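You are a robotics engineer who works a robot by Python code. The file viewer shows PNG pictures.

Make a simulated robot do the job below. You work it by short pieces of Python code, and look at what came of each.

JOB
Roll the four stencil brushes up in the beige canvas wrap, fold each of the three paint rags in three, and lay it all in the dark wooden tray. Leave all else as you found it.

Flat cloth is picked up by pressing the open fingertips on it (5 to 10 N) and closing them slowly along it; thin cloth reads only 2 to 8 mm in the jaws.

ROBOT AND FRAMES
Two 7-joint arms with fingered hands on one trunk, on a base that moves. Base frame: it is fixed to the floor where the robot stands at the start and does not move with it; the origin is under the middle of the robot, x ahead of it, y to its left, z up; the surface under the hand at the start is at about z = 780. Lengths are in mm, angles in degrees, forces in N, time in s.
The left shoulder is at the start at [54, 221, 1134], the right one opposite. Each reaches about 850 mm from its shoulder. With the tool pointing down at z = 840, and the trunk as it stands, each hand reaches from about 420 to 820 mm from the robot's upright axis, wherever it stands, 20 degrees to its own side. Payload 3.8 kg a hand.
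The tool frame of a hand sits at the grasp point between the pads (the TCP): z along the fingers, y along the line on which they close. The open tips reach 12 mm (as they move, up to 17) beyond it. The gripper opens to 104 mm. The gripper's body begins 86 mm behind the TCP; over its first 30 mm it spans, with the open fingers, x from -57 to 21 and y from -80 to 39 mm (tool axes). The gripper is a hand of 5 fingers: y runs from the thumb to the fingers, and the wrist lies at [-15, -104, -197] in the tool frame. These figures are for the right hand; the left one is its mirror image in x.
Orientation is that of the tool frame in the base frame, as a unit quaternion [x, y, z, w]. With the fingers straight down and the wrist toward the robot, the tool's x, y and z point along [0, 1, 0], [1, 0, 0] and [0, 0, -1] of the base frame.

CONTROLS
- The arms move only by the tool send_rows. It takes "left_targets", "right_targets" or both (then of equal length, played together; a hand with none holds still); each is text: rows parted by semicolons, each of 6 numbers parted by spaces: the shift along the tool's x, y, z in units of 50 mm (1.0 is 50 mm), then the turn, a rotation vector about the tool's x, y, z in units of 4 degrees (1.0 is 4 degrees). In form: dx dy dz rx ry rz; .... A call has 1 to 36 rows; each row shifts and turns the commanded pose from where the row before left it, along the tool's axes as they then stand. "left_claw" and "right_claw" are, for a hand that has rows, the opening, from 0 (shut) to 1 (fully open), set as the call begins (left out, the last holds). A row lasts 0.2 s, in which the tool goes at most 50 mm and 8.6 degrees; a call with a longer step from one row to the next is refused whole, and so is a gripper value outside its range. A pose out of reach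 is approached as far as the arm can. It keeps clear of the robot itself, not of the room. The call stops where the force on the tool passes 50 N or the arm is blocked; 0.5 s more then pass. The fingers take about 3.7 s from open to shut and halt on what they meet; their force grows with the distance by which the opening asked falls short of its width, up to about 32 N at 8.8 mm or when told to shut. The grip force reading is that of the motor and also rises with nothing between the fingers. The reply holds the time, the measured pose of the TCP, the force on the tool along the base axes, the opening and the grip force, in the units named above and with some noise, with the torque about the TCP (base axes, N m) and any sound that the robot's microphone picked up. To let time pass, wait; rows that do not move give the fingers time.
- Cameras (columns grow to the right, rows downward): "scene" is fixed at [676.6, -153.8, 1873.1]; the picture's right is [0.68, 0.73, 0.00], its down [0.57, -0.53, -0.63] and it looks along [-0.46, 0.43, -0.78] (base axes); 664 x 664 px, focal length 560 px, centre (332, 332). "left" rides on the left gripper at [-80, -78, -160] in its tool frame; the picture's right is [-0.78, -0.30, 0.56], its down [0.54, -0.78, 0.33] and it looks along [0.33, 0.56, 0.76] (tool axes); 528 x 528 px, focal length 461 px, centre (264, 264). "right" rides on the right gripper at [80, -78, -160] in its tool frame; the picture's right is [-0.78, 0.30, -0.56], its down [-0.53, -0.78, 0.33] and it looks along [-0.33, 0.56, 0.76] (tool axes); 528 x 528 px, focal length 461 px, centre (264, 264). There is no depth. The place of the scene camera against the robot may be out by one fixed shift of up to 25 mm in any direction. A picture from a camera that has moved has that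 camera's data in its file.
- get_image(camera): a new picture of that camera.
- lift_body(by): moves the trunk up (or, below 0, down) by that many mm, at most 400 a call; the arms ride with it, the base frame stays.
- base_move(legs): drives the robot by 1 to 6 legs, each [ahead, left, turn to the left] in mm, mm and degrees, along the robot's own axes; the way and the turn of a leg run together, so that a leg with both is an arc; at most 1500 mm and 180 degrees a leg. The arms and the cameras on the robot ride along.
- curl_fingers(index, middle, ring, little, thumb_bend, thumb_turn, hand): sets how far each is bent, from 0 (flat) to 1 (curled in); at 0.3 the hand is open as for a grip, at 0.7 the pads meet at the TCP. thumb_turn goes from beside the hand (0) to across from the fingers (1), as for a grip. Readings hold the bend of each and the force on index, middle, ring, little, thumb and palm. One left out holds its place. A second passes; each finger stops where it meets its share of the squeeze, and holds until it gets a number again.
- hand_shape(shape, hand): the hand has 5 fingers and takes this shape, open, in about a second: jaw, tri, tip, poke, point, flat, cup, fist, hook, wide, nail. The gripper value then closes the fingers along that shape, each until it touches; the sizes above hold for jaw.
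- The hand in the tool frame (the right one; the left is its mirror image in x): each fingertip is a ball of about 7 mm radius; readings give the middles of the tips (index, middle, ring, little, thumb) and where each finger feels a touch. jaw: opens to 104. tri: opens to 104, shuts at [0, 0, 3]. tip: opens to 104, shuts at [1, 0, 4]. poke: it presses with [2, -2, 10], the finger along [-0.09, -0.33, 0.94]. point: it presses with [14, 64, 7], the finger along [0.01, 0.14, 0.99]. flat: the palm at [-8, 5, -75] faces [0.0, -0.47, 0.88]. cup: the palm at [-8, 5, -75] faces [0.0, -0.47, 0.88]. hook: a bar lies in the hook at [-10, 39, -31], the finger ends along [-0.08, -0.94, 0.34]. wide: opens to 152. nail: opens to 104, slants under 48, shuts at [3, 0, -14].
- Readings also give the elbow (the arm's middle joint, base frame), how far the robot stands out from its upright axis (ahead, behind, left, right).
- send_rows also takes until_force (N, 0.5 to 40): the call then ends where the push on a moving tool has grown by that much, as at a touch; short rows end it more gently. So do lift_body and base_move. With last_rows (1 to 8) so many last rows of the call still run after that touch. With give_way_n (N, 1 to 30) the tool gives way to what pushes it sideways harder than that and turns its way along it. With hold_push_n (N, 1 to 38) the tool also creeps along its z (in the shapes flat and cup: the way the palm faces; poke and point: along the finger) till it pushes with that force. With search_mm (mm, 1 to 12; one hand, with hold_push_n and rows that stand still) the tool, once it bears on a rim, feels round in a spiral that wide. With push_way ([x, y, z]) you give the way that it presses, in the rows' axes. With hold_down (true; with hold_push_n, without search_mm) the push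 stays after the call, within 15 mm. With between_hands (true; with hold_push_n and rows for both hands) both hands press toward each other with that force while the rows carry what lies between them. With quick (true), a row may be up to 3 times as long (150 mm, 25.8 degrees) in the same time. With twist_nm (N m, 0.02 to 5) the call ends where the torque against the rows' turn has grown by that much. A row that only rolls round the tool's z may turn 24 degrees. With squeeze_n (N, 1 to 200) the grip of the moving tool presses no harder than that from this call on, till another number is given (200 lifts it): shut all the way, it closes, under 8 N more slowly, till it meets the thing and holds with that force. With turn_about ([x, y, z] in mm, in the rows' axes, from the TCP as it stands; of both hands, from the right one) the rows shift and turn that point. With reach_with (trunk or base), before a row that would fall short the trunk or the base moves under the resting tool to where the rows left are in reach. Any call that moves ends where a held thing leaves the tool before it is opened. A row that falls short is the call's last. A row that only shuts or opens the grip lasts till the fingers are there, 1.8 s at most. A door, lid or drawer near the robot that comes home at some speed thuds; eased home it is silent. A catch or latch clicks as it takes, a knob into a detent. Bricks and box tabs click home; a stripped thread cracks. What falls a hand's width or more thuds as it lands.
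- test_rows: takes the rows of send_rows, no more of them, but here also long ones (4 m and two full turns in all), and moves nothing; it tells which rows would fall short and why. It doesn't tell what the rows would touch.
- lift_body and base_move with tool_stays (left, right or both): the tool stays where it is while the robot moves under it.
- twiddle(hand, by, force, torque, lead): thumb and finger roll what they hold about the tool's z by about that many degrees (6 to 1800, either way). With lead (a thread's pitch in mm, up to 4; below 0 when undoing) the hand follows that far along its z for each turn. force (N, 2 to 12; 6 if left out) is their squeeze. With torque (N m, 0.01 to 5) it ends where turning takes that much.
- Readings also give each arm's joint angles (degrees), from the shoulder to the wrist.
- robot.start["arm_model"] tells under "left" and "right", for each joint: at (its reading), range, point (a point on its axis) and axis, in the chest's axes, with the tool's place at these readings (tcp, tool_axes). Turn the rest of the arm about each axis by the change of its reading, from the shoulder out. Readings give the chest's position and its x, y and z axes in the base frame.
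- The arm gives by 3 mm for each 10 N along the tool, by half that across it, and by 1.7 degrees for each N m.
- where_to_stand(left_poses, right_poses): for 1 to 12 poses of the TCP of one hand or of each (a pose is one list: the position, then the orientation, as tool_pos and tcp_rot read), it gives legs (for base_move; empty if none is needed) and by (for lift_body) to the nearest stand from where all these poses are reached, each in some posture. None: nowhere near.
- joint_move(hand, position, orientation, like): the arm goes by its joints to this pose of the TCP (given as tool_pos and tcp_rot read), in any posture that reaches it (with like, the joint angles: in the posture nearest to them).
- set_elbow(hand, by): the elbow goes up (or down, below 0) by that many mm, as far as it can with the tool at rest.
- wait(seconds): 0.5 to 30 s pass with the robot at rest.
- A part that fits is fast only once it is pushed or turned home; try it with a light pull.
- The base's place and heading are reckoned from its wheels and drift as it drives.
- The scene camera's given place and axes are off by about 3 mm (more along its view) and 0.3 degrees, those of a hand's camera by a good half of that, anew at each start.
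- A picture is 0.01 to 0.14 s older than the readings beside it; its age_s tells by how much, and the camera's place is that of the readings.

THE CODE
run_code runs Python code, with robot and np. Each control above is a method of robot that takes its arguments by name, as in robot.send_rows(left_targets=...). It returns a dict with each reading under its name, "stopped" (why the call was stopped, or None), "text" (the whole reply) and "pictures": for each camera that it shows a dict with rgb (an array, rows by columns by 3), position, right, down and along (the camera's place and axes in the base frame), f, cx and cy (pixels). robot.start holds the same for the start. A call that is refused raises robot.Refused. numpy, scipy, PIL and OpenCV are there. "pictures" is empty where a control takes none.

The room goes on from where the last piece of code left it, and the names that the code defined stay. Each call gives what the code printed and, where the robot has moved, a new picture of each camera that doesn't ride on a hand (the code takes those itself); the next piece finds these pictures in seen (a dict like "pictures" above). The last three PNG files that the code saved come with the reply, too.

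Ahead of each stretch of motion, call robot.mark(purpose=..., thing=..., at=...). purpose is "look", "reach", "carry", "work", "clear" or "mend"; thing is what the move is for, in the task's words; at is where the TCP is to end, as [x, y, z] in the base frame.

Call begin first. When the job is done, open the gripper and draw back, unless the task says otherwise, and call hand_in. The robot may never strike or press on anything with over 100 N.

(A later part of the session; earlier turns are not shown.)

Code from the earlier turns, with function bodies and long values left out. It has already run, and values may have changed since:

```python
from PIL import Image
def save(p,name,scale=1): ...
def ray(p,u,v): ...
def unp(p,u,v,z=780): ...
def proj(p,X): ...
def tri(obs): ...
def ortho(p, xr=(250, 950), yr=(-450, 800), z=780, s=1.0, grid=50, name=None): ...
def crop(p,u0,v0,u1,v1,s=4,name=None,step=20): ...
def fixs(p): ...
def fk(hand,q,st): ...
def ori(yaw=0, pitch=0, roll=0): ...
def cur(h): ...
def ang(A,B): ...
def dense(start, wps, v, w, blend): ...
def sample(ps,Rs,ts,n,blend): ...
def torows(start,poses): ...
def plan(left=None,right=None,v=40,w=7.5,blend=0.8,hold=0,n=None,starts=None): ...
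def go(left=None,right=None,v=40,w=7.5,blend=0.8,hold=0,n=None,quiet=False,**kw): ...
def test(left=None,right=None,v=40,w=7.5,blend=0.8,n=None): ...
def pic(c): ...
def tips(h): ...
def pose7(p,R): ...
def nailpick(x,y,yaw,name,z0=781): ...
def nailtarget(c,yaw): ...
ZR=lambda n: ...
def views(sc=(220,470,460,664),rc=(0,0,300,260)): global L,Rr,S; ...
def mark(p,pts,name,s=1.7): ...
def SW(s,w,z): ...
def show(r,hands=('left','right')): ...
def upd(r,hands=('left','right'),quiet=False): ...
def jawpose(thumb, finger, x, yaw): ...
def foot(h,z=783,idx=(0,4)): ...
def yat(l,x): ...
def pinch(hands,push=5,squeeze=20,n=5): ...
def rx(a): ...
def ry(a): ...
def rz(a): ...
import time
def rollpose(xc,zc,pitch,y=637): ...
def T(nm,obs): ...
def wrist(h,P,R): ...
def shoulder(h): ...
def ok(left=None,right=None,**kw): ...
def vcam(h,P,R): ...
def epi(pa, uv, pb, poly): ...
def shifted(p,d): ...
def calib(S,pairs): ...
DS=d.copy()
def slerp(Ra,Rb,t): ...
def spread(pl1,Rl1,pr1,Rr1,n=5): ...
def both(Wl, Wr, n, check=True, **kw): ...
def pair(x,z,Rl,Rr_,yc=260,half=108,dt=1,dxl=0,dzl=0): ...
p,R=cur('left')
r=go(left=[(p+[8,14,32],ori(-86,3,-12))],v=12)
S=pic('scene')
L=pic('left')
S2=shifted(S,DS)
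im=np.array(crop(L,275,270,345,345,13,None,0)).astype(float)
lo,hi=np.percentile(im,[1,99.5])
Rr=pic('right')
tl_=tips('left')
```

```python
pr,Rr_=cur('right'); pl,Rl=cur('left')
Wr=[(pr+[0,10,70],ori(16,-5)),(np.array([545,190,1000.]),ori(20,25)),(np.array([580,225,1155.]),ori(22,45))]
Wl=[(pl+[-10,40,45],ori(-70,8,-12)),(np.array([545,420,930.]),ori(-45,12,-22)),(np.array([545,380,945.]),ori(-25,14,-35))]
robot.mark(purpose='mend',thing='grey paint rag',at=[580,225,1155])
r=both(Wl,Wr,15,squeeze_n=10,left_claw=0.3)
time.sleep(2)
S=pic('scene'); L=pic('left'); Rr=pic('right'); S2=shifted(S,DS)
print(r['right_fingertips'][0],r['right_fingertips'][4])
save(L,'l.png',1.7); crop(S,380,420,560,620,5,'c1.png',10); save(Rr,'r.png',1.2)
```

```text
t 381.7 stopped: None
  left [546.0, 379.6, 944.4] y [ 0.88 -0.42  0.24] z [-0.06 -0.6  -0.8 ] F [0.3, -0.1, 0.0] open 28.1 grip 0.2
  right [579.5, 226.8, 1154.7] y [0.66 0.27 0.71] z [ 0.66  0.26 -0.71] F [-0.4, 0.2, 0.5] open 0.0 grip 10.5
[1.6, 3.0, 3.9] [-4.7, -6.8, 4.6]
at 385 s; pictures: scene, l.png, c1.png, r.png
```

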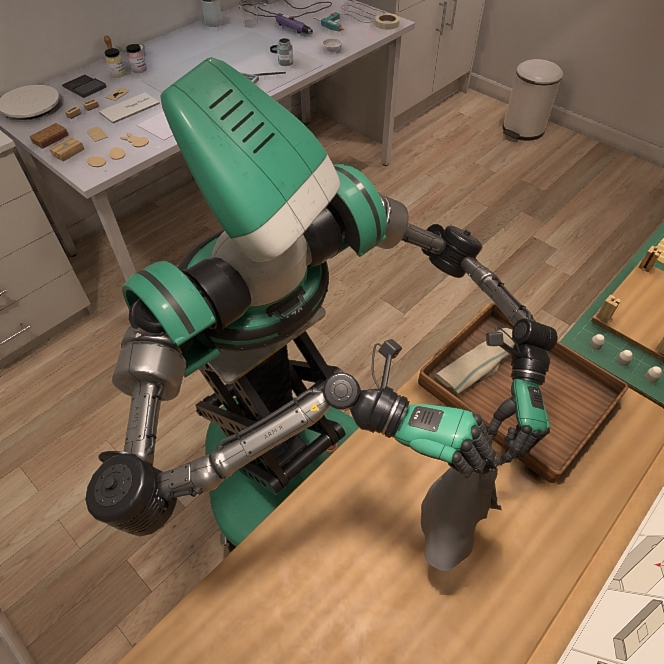

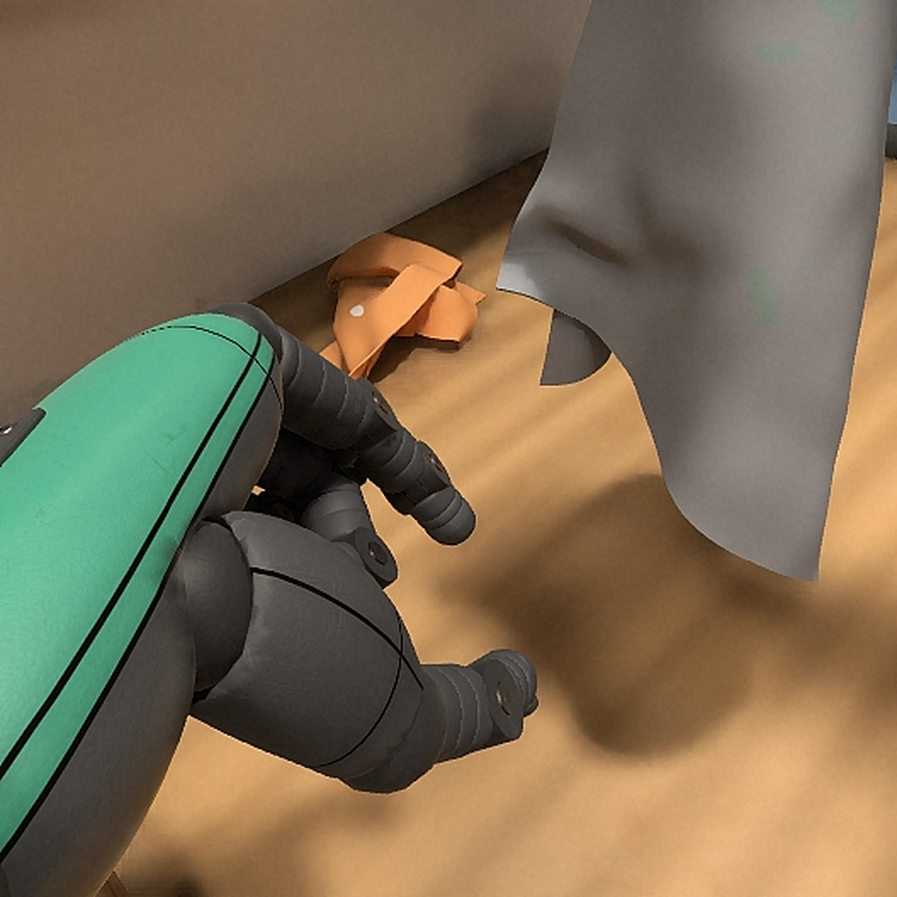

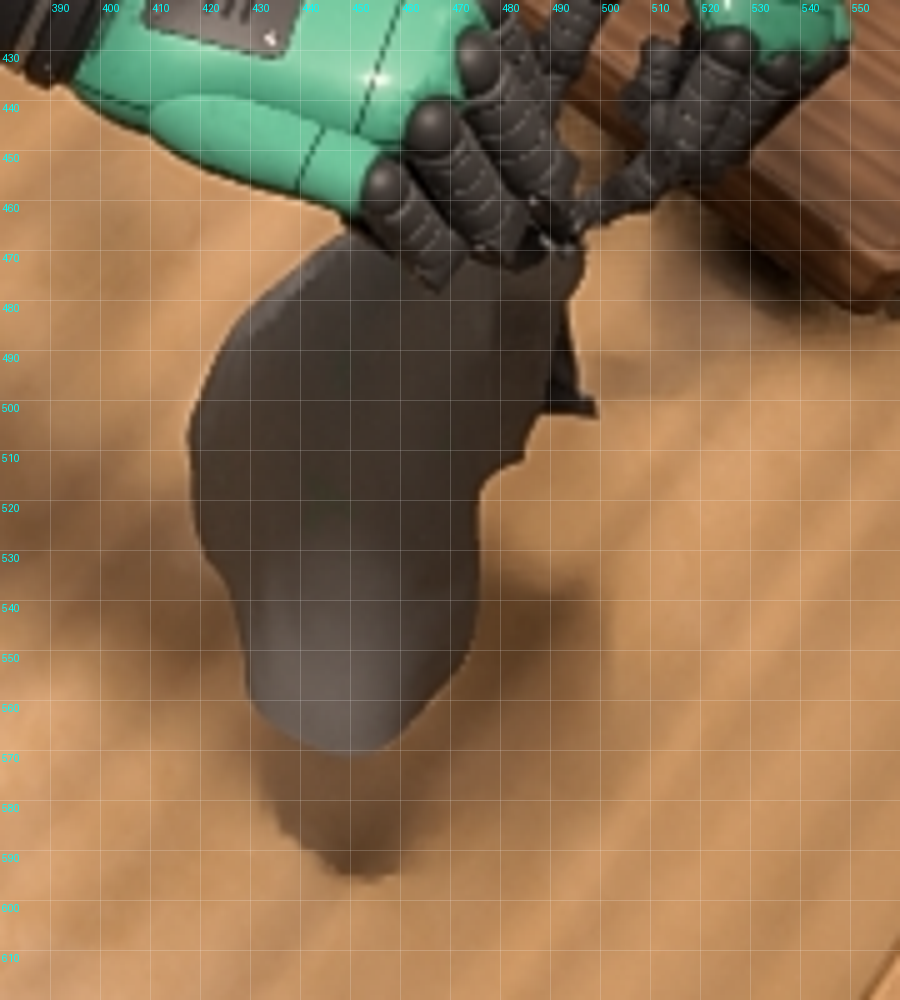

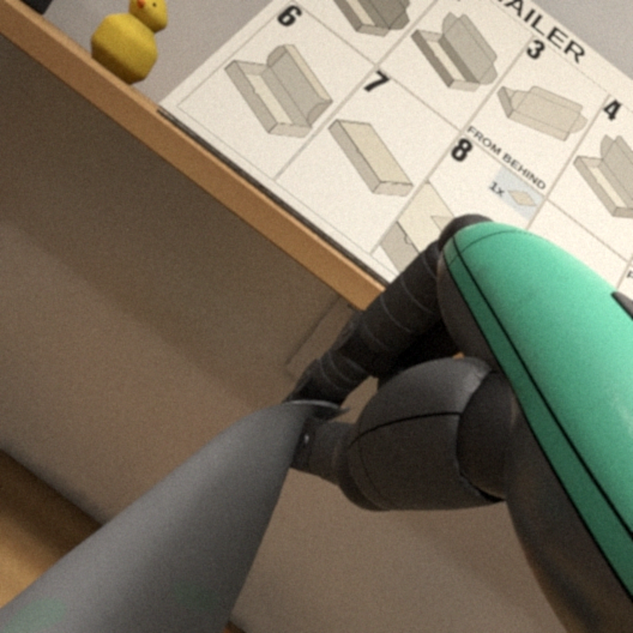

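```python
tl_=tips('left'); print(tl_[[0,4]],[proj(S2,x).round(1) for x in tl_[[0,4]]], proj(S2,tips('right')[0]))
Bc=T('B',[(L,292.4,170.6),(S2,499.5,503.5)]); T('B alt',[(L,292.4,170.6),(S2,484.5,512)])
T('other',[(L,317.6,226.5),(S2,484.5,512)]); T('other alt',[(L,317.6,226.5),(S2,499.5,503.5)])
pr,_=cur('right'); print(np.linalg.norm(Bc-pr))
crop(S,470,440,530,520,12,'c1.png',5); crop(L,270,60,430,250,5,'c2.png',10)
```

```text
[[565.  368.6 946. ]
 [525.1 387.8 936.4]] [array([503.5, 460.1]), array([490.8, 441.5])] [490.41811454 464.34362189]
B [614. 293. 963.] [[10.2, 2.3], [3.6, 0.2]]
B alt [614. 276. 953.] [[30.4, 6.0], [11.3, 0.5]]
other [604. 282. 923.] [[11.6, 2.5], [4.4, 0.6]]
other alt [604. 299. 936.] [[-8.2, -2.1], [-3.0, -0.3]]
205.6165428400364
at 385 s; pictures: c1.png, c2.png
```

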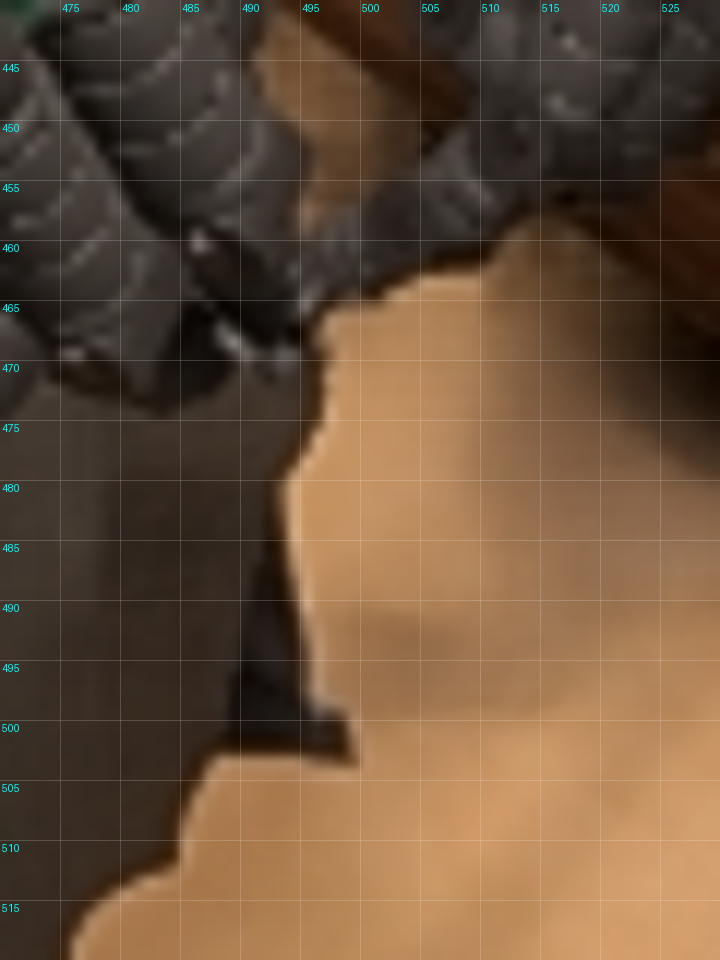

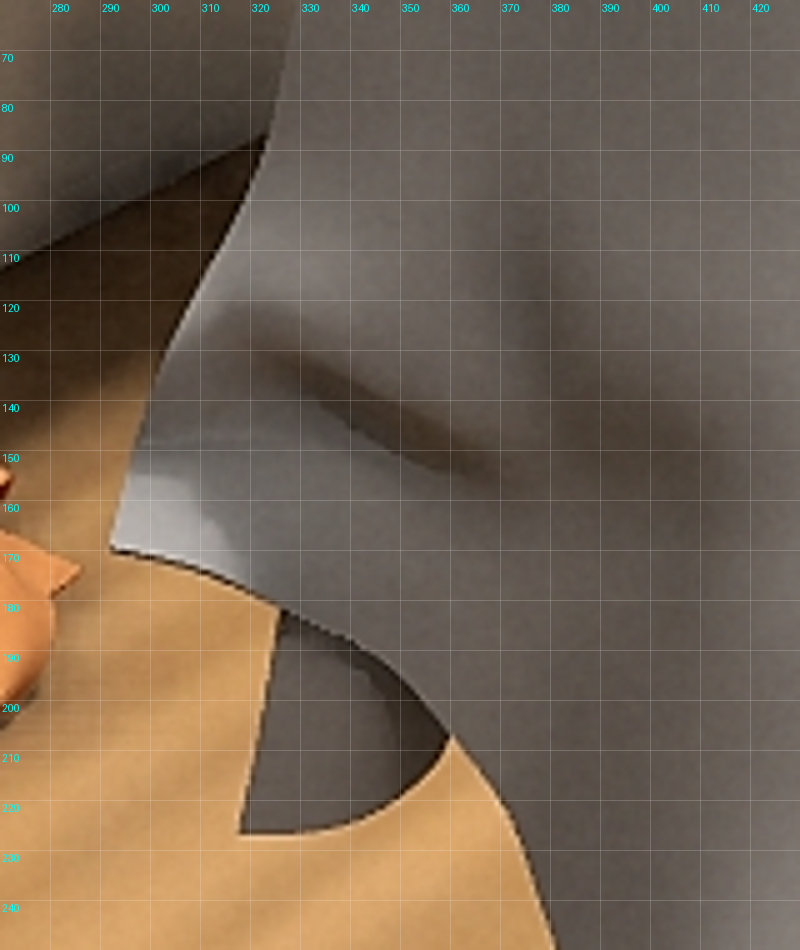

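```python
for k in (6,9,12):
    S3=shifted(S2,k*np.array([0.68,0.73,0])); print(k,proj(S3,tl_[0]).round(1))
    X=T('B',[(L,292,169.5),(S3,499.5,503.5)]); Y=T('other',[(L,317.6,226.5),(S3,484.5,512)]); print(np.linalg.norm(X-pr).round(),np.linalg.norm(Y-pr).round())
    X=T('B alt',[(L,292,169.5),(S3,484.5,512)]); Y=T('other alt',[(L,317.6,226.5),(S3,499.5,503.5)])
print(L['position'])
for D in (235,245,255):
    dd=unp(L,292,169.5,700)-L['position']; dd/=np.linalg.norm(dd); ts=np.arange(100,450.); X=L['position']+ts[:,None]*dd; e=np.linalg.norm(X-pr,axis=1)
    i=np.abs(e-D)[100:].argmin()+100; print(D,X[i].round(),proj(S2,X[i]).round())
```

```text
6 [500.2 460.1]
B [617. 295. 964.] [[5.5, 1.2], [2.0, 0.1]]
other [606. 284. 924.] [[7.0, 1.5], [2.6, 0.4]]
205.0 239.0
B alt [617. 278. 955.] [[25.9, 5.1], [9.7, 0.4]]
other alt [606. 301. 937.] [[-13.0, -3.3], [-4.7, -0.5]]
9 [498.5 460.1]
B [618. 296. 965.] [[3.0, 0.6], [1.1, 0.1]]
other [607. 285. 924.] [[4.8, 1.0], [1.8, 0.3]]
205.0 239.0
B alt [618. 279. 955.] [[23.5, 4.6], [8.8, 0.4]]
other alt [607. 302. 937.] [[-15.4, -3.9], [-5.5, -0.6]]
12 [496.9 460.1]
B [619. 296. 965.] [[0.5, 0.1], [0.2, 0.1]]
other [608. 286. 925.] [[2.5, 0.5], [0.9, 0.2]]
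206.0 239.0
B alt [619. 280. 955.] [[21.1, 4.2], [7.9, 0.3]]
other alt [608. 303. 938.] [[-17.8, -4.4], [-6.4, -0.7]]
[ 450.2  453.3 1096.8]
235 [657. 261. 936.] [509. 541.]
245 [668. 251. 927.] [509. 552.]
255 [677. 242. 920.] [510. 561.]
at 385 s; pictures: none, as the robot has not moved
```

```python
DSL=DS+12*np.array([0.68,0.73,0]); S3=shifted(S,DSL); print(DSL)
Bc=T('B',[(L,292,169.5),(S3,499.5,503.5)])
side=[(499.5,503.5),(499,499.5),(496,498),(495.5,490),(493.8,481),(494,475)]
bot=[(499.5,503.5),(488,503),(478,503)]
for uv in [(296,150),(302,131),(312,110),(323,88),(329,60)]: print('side',epi(L,uv,S3,side))
for uv in [(305,172),(320,179),(335,187)]: print('bottom',epi(L,uv,S3,bot))
oth=[(484.5,512),(485,507),(488,502),(489,495),(491.5,485),(494,478)]
for uv in [(322,203),(325.5,183)]: print('other side',epi(L,uv,S3,oth))
```

```text
[-1.61008339  0.50908923  0.        ]
B [619. 296. 965.] [[0.5, 0.1], [0.2, 0.1]]
side (array([620., 292., 975.]), np.float64(0.5))
side (array([620., 287., 984.]), np.float64(0.0))
side (array([614., 285., 997.]), np.float64(0.0))
side (array([ 605.,  286., 1011.]), np.float64(0.1))
side (array([ 607.,  280., 1022.]), np.float64(0.0))
bottom (array([613., 292., 964.]), np.float64(0.1))
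bottom (array([606., 288., 960.]), np.float64(0.1))
bottom (array([599., 283., 955.]), np.float64(0.1))
other side (array([602., 290., 947.]), np.float64(0.0))
other side (array([603., 286., 958.]), np.float64(0.1))
at 385 s; pictures: none, as the robot has not moved
```

```python
u=np.array([-0.84,-0.54,0]); nrm=np.array([0.54,-0.84,0])
G=np.array([612,288,981.]); RG=ori(-55,8,-20)
Wl=[(np.array([612,366,988.]),ori(-48,12,-24),28),(G-34*u-4*nrm+[0,0,6],RG,20),(G-4*nrm,RG,9)]
print(ok(left=Wl))
robot.mark(purpose='reach',thing='grey paint rag',at=G.tolist())
r=go(left=Wl,left_claw=0.26)
S=pic('scene'); L=pic('left')
mark(L,[cur('left')[0]+cur('left')[1]@[0,0,3.5]],'l.png',1.7); crop(S,440,420,560,560,6.5,'c1.png',0)
```

```text
(True, 'every row is in reach')
t 390.1 stopped: None
  left [610.1, 291.5, 981.6] y [ 0.57 -0.81  0.14] z [-0.2  -0.31 -0.93] F [0.0, -0.1, 0.0] open 23.6 grip 0.1
at 391 s; pictures: scene, l.png, c1.png
```

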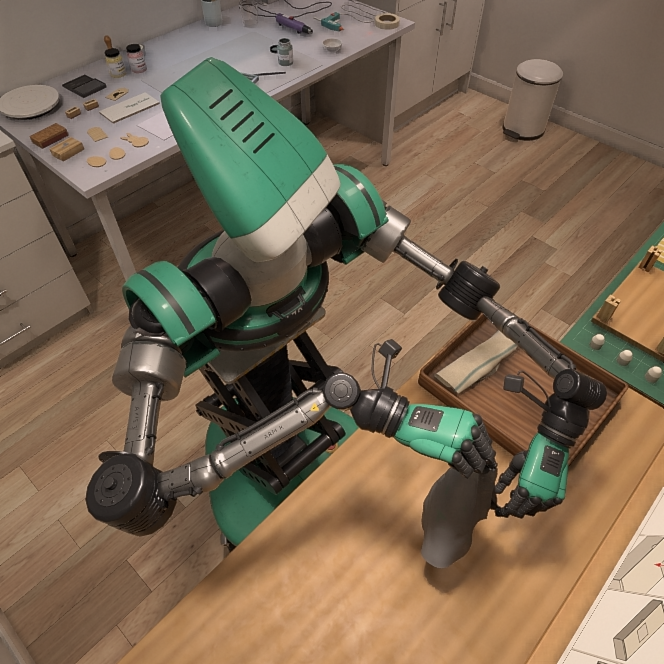

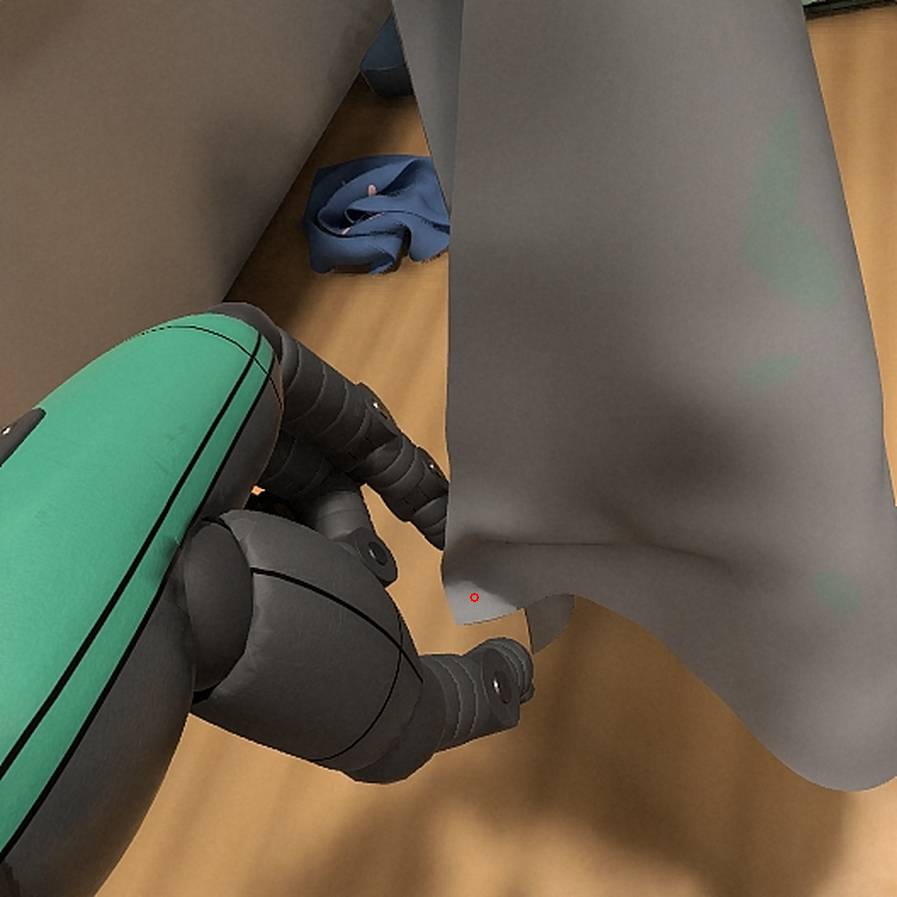

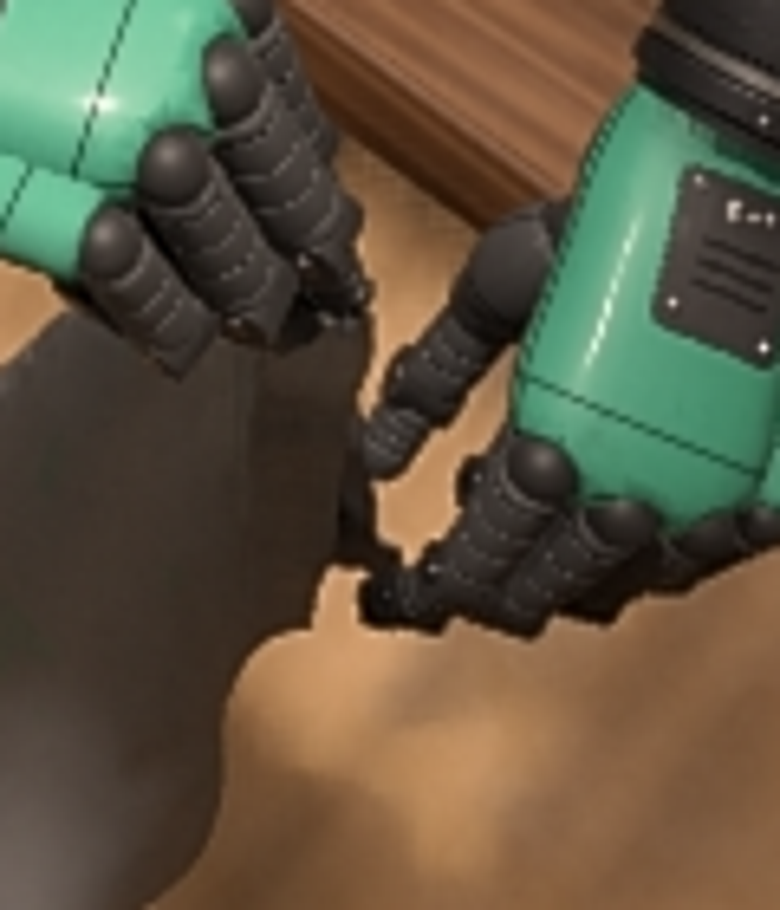

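```python
p,R=cur('left')
r=go(left=[(p+5*u+2*nrm+[0,0,2],R)],n=3,hold=4,left_claw=0,squeeze_n=8)
print(r['left_fingertips'][0],r['left_fingertips'][4])
S=pic('scene'); L=pic('left')
crop(L,180,230,400,450,4,'l.png',0); crop(S,440,420,560,560,6.5,'c1.png',0)
```

```text
t 392.9 stopped: None
  left [607.1, 287.2, 983.5] y [ 0.57 -0.81  0.14] z [-0.2  -0.31 -0.93] F [0.03, 0.05, 0.22] open 0.0 grip 7.8
[-2.0, 4.8, 5.0] [1.2, -7.7, 4.2]
at 394 s; pictures: scene, l.png, c1.png
```

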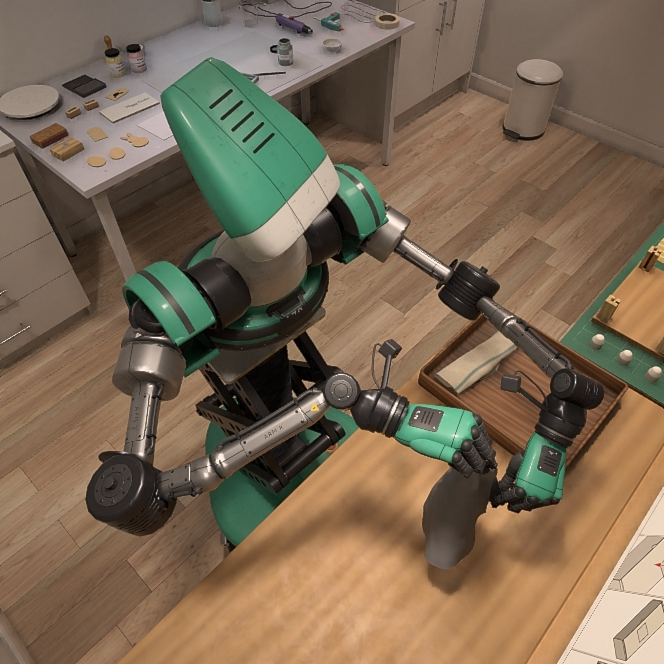

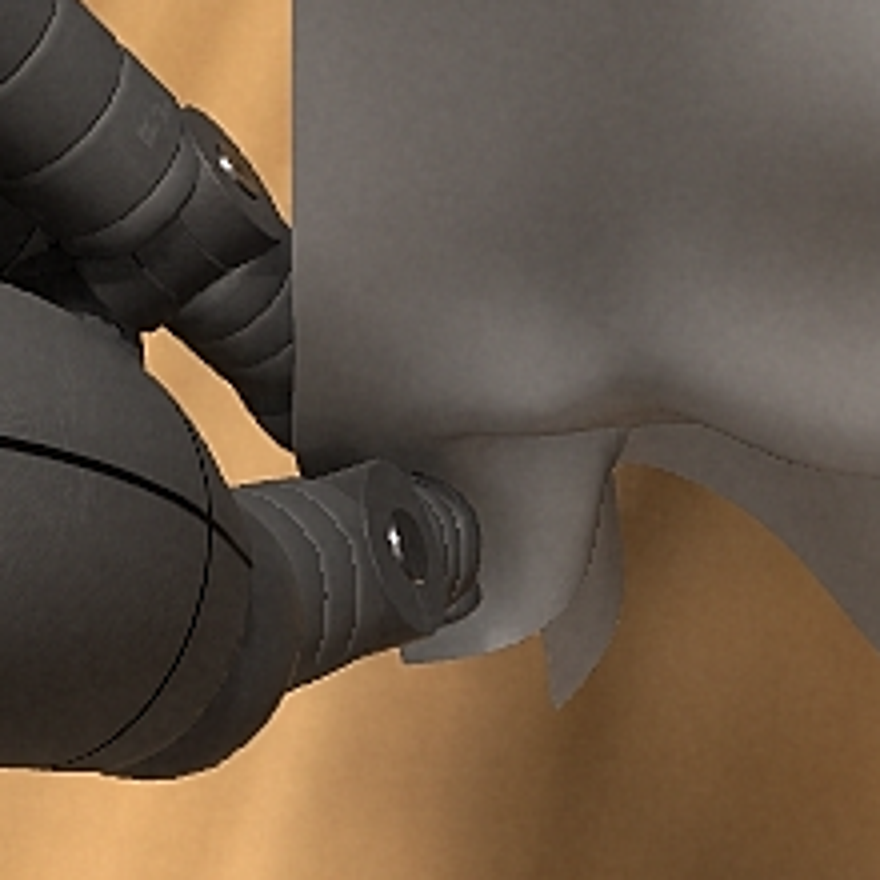

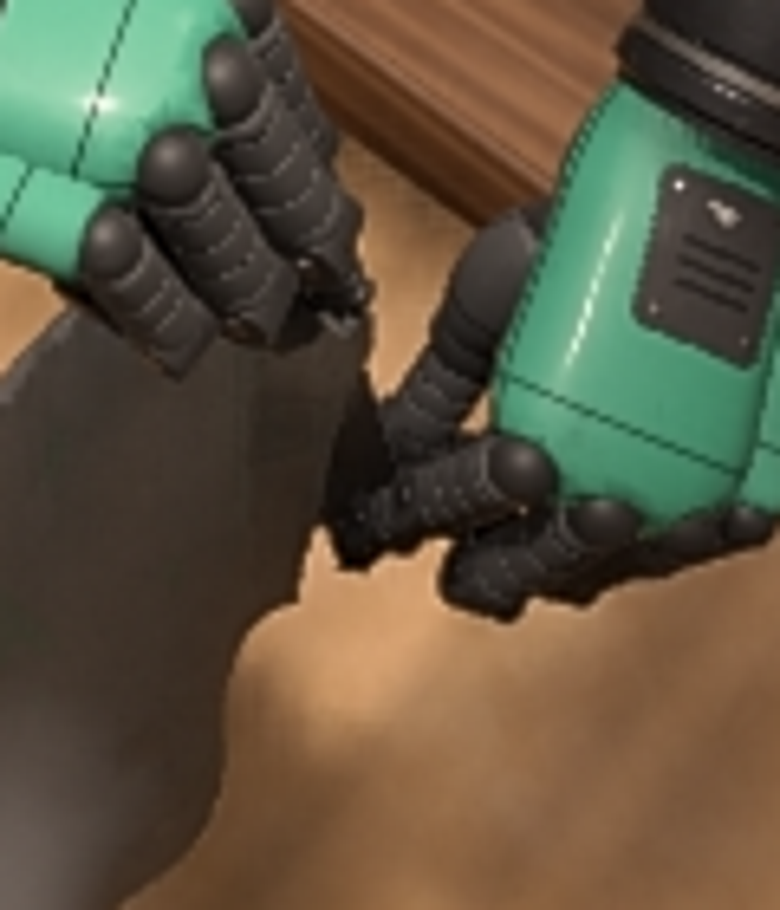

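```python
Wl,Wr=spread(np.array([655,374,1065.]),ori(-18,25,8),np.array([655,150,1065.]),ori(18,25,-8))
robot.mark(purpose='work',thing='grey paint rag',at=[655,374,1065])
r=both(Wl,Wr,12)
time.sleep(1)
print(r['left_fingertips'][0],r['left_fingertips'][4],r['right_fingertips'][0],r['right_fingertips'][4])
S=pic('scene'); L=pic('left'); Rr=pic('right')
save(L,'l.png',1.5); save(Rr,'r.png',1.5); crop(S,380,380,640,640,3.4,'c1.png',0)
```

```text
t 398.2 stopped: None
  left [654.4, 373.9, 1064.2] y [ 0.86 -0.28  0.42] z [ 0.44  0.   -0.9 ] F [-0.2, -1.7, -0.1] open 0.0 grip 8.4
  right [655.4, 150.3, 1064.9] y [0.86 0.28 0.42] z [ 0.44 -0.   -0.9 ] F [-0.2, 2.0, 0.1] open 0.0 grip 9.8
[-1.3, 5.6, 4.4] [2.8, -6.5, 4.0] [1.5, 3.8, 4.7] [-3.9, -5.9, 3.1]
at 401 s; pictures: scene, l.png, r.png, c1.png
```

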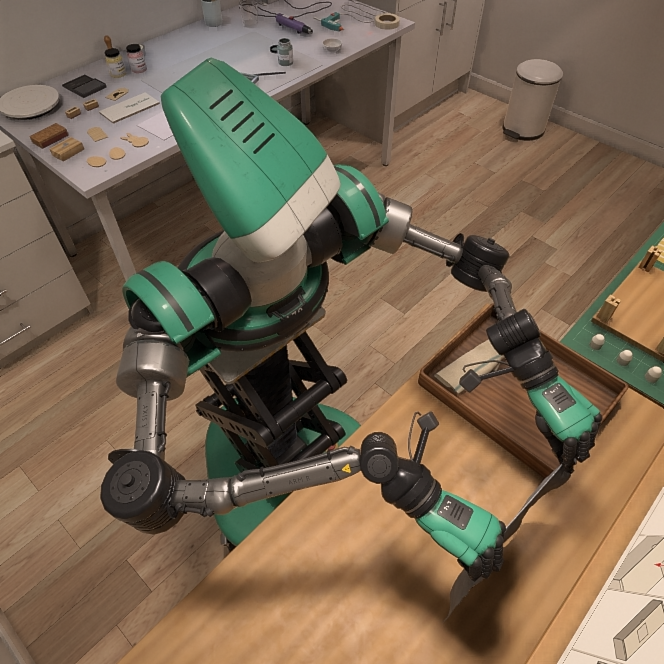

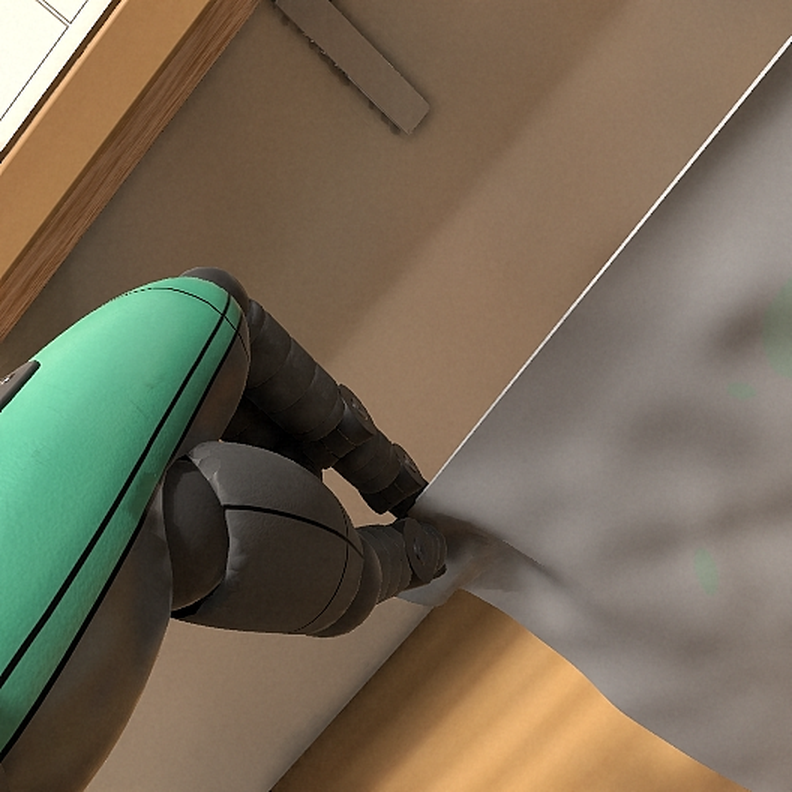

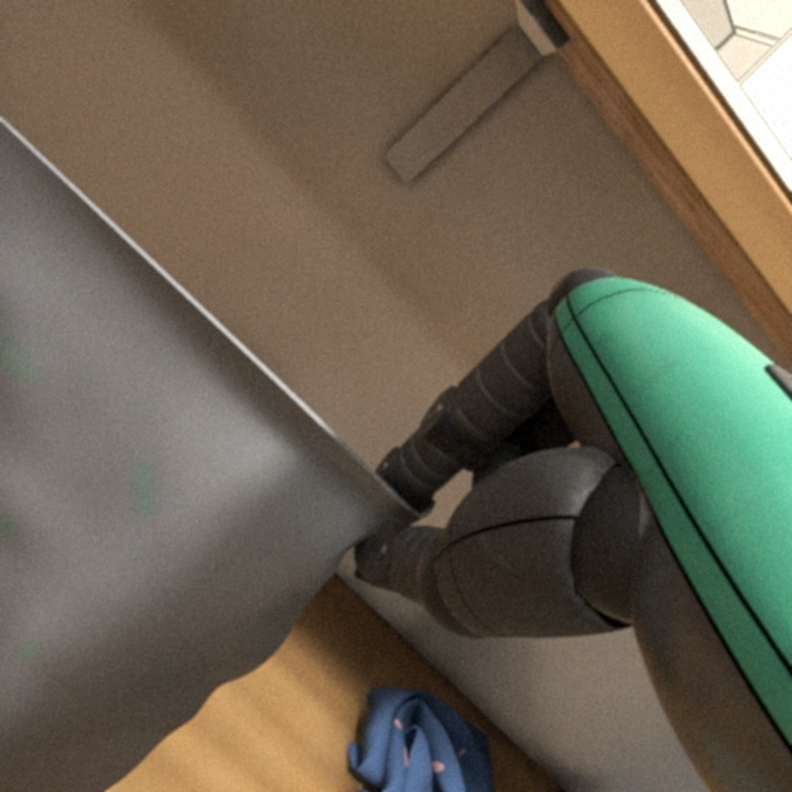

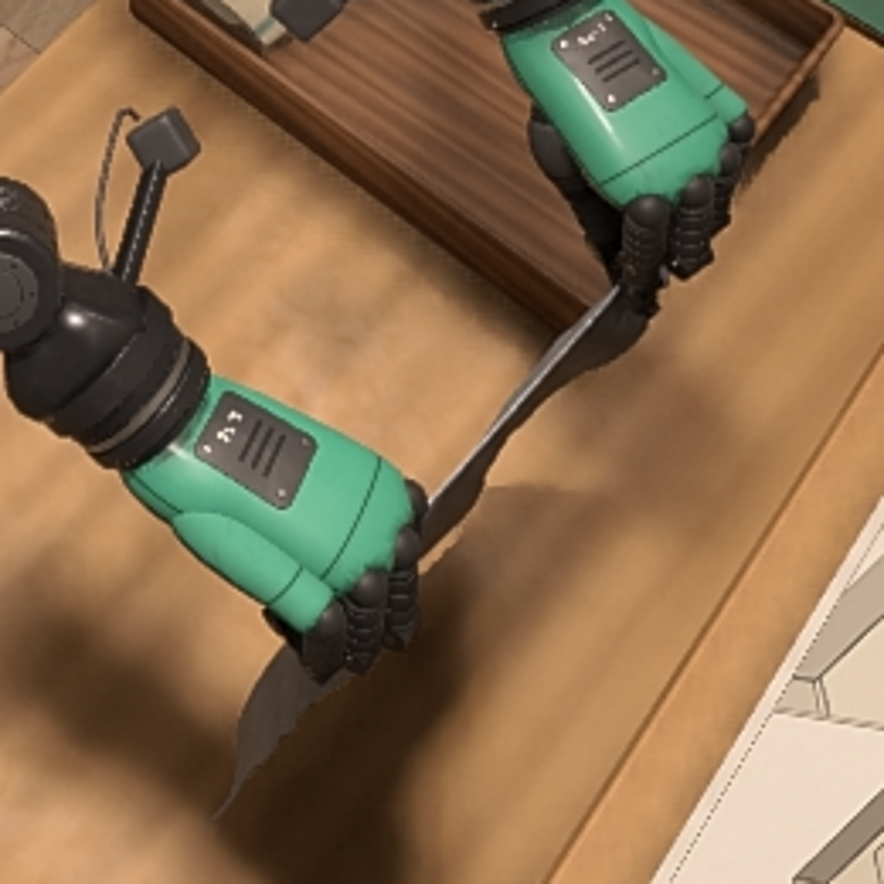

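```python
def laypath(x0=668,z0=1040,x1=400,z1=810,yc=262,half=110,skew=9):
    Wl,Wr=[],[]
    for t,zf,dt,yw,pt,ro in [(0,1,1.5,18,25,8),(0.08,0.85,1.5,19,24,7),(0.42,0.45,5,27,18,4),(0.76,0.13,4.5,35,12,0),(1,0,3.5,40,8,0)]:
        x=x0+(x1-x0)*t; z=z1+(z0-z1)*zf
        Wl.append((np.array([x-skew,yc+half,z]),ori(-yw,pt,ro),dt)); Wr.append((np.array([x+skew,yc-half,z]),ori(yw,pt,-ro),dt))
    return Wl,Wr
Wl,Wr=laypath()
robot.mark(purpose='work',thing='grey paint rag',at=Wl[-1][0].round().tolist())
r=both(Wl,Wr,17)
if r:
    print(r['left_fingertips'][0],r['left_fingertips'][4],r['right_fingertips'][0],r['right_fingertips'][4])
    S=pic('scene'); L=pic('left'); Rr=pic('right')
    save(L,'l.png',1.5); save(Rr,'r.png',1.5); ortho(S,(340,720),(80,440),z=785,s=2.5,grid=25,name='o1.png')
```

```text
t 404.4 stopped: None
  left [391.1, 373.1, 810.6] y [ 0.76 -0.64  0.14] z [ 0.11 -0.08 -0.99] F [0.0, -2.3, 0.5] open 0.0 grip 7.5
  right [408.2, 151.4, 809.7] y [0.76 0.64 0.14] z [ 0.11  0.09 -0.99] F [-0.7, 2.8, 0.3] open 0.0 grip 9.8
[-1.3, 5.6, 4.4] [2.3, -6.7, 3.9] [1.5, 3.8, 4.7] [-4.7, -4.9, 2.5]
at 404 s; pictures: scene, l.png, r.png, o1.png
```

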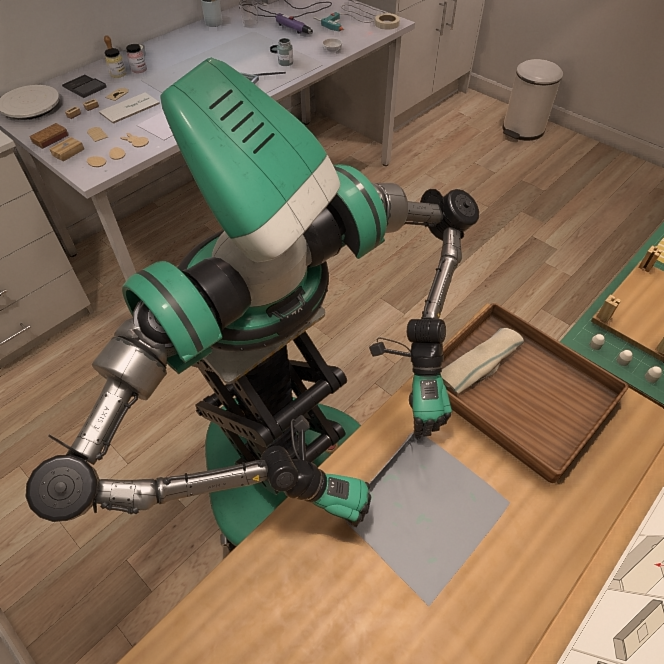

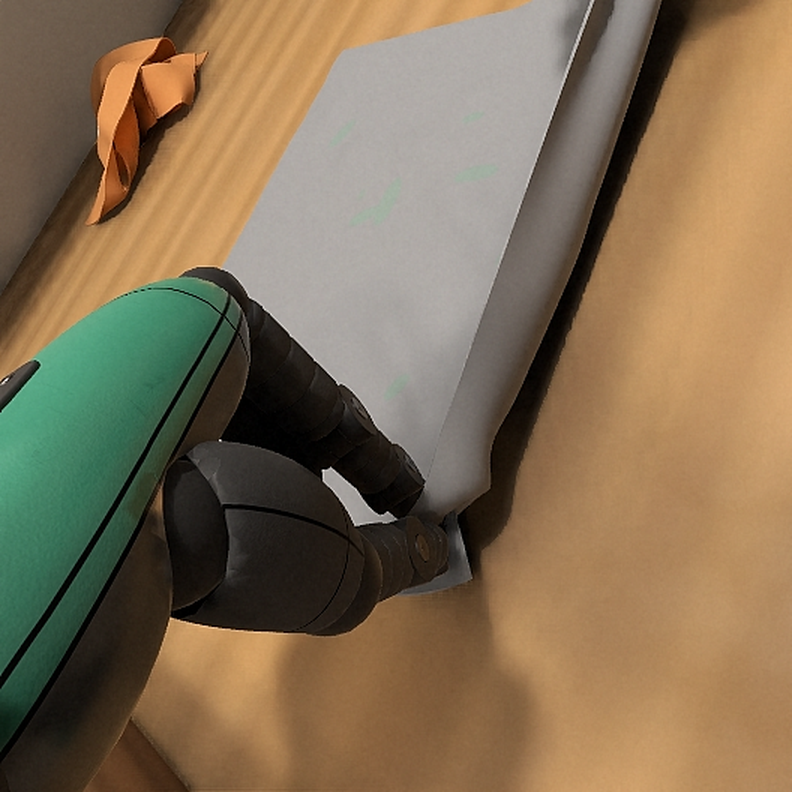

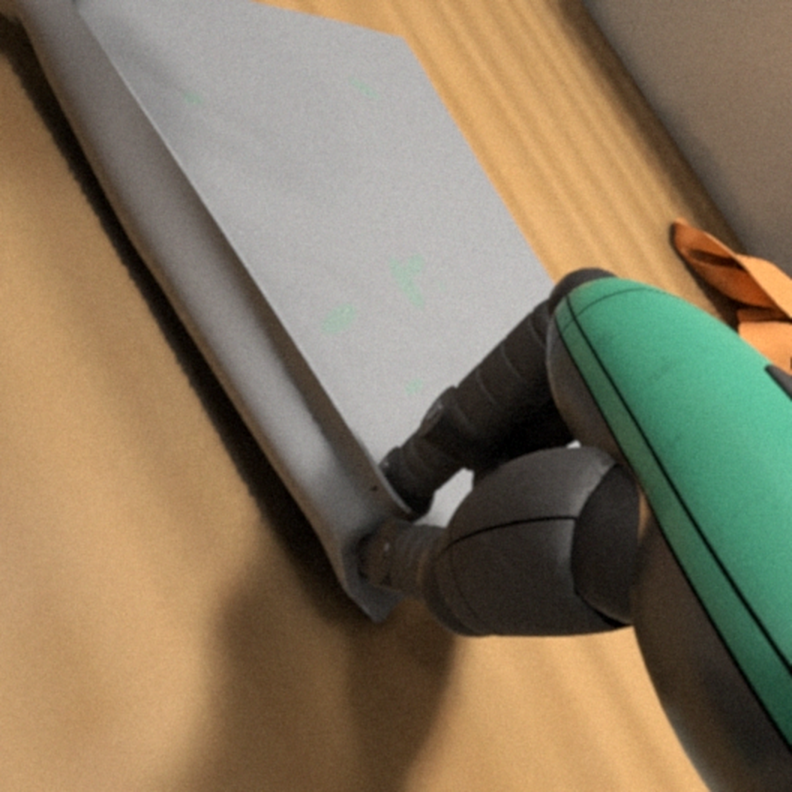

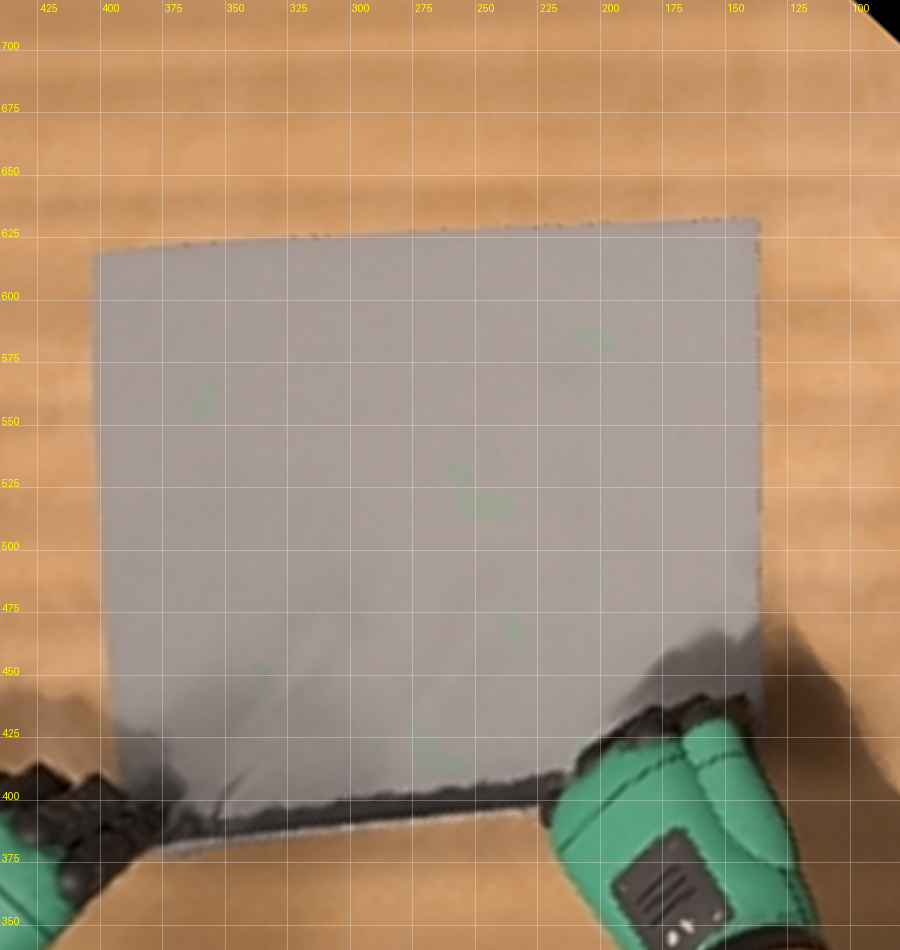

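```python
def foldpath(tl,tr_,Rl1,Rr1,zl1,zr1,hl,hr,sep):
    (pl,Rl),(pr,Rr_)=cur('left'),cur('right'); Wl,Wr=[],[]
    for t,h in [(0.15,0.55),(0.35,0.92),(0.55,1.0),(0.75,0.78),(0.92,0.34),(1,0)]:
        A=np.r_[pl[:2]*(1-t)+np.array(tl)*t,pl[2]*(1-t)+zl1*t+hl*h]; Bq=np.r_[pr[:2]*(1-t)+np.array(tr_)*t,pr[2]*(1-t)+zr1*t+hr*h]
        dd=Bq-A; n_=np.linalg.norm(dd); ex=n_-sep
        Wl.append((A+dd/n_*ex/2,slerp(Rl,Rl1,t))); Wr.append((Bq-dd/n_*ex/2,slerp(Rr_,Rr1,t)))
    return Wl,Wr
Wl,Wr=foldpath([511,375],[505,155],ori(-12,-22),ori(16,-22),803,802,38,32,218)
robot.mark(purpose='work',thing='grey paint rag',at=Wl[-1][0].round().tolist())
r=both(Wl,Wr,12)
if r:
    print(r['left_fingertips'][0],r['left_fingertips'][4],r['right_fingertips'][0],r['right_fingertips'][4])
    S=pic('scene'); L=pic('left'); Rr=pic('right')
    save(L,'l.png',1.5); save(Rr,'r.png',1.5); ortho(S,(380,680),(80,440),z=787,s=2.5,grid=25,name='o1.png')
```

```text
t 407.3 stopped: None
  left [511.9, 373.5, 802.1] y [ 0.91 -0.2  -0.38] z [-0.37  0.08 -0.93] F [-0.2, -0.3, 0.3] open 0.0 grip 7.5
  right [506.0, 155.2, 802.5] y [ 0.89  0.26 -0.37] z [-0.36 -0.1  -0.93] F [-0.2, 0.3, 0.0] open 0.0 grip 10.2
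[-0.8, 5.1, 4.5] [1.4, -7.8, 3.7] [1.5, 3.8, 4.7] [-4.7, -4.9, 2.5]
at 407 s; pictures: scene, l.png, r.png, o1.png
```

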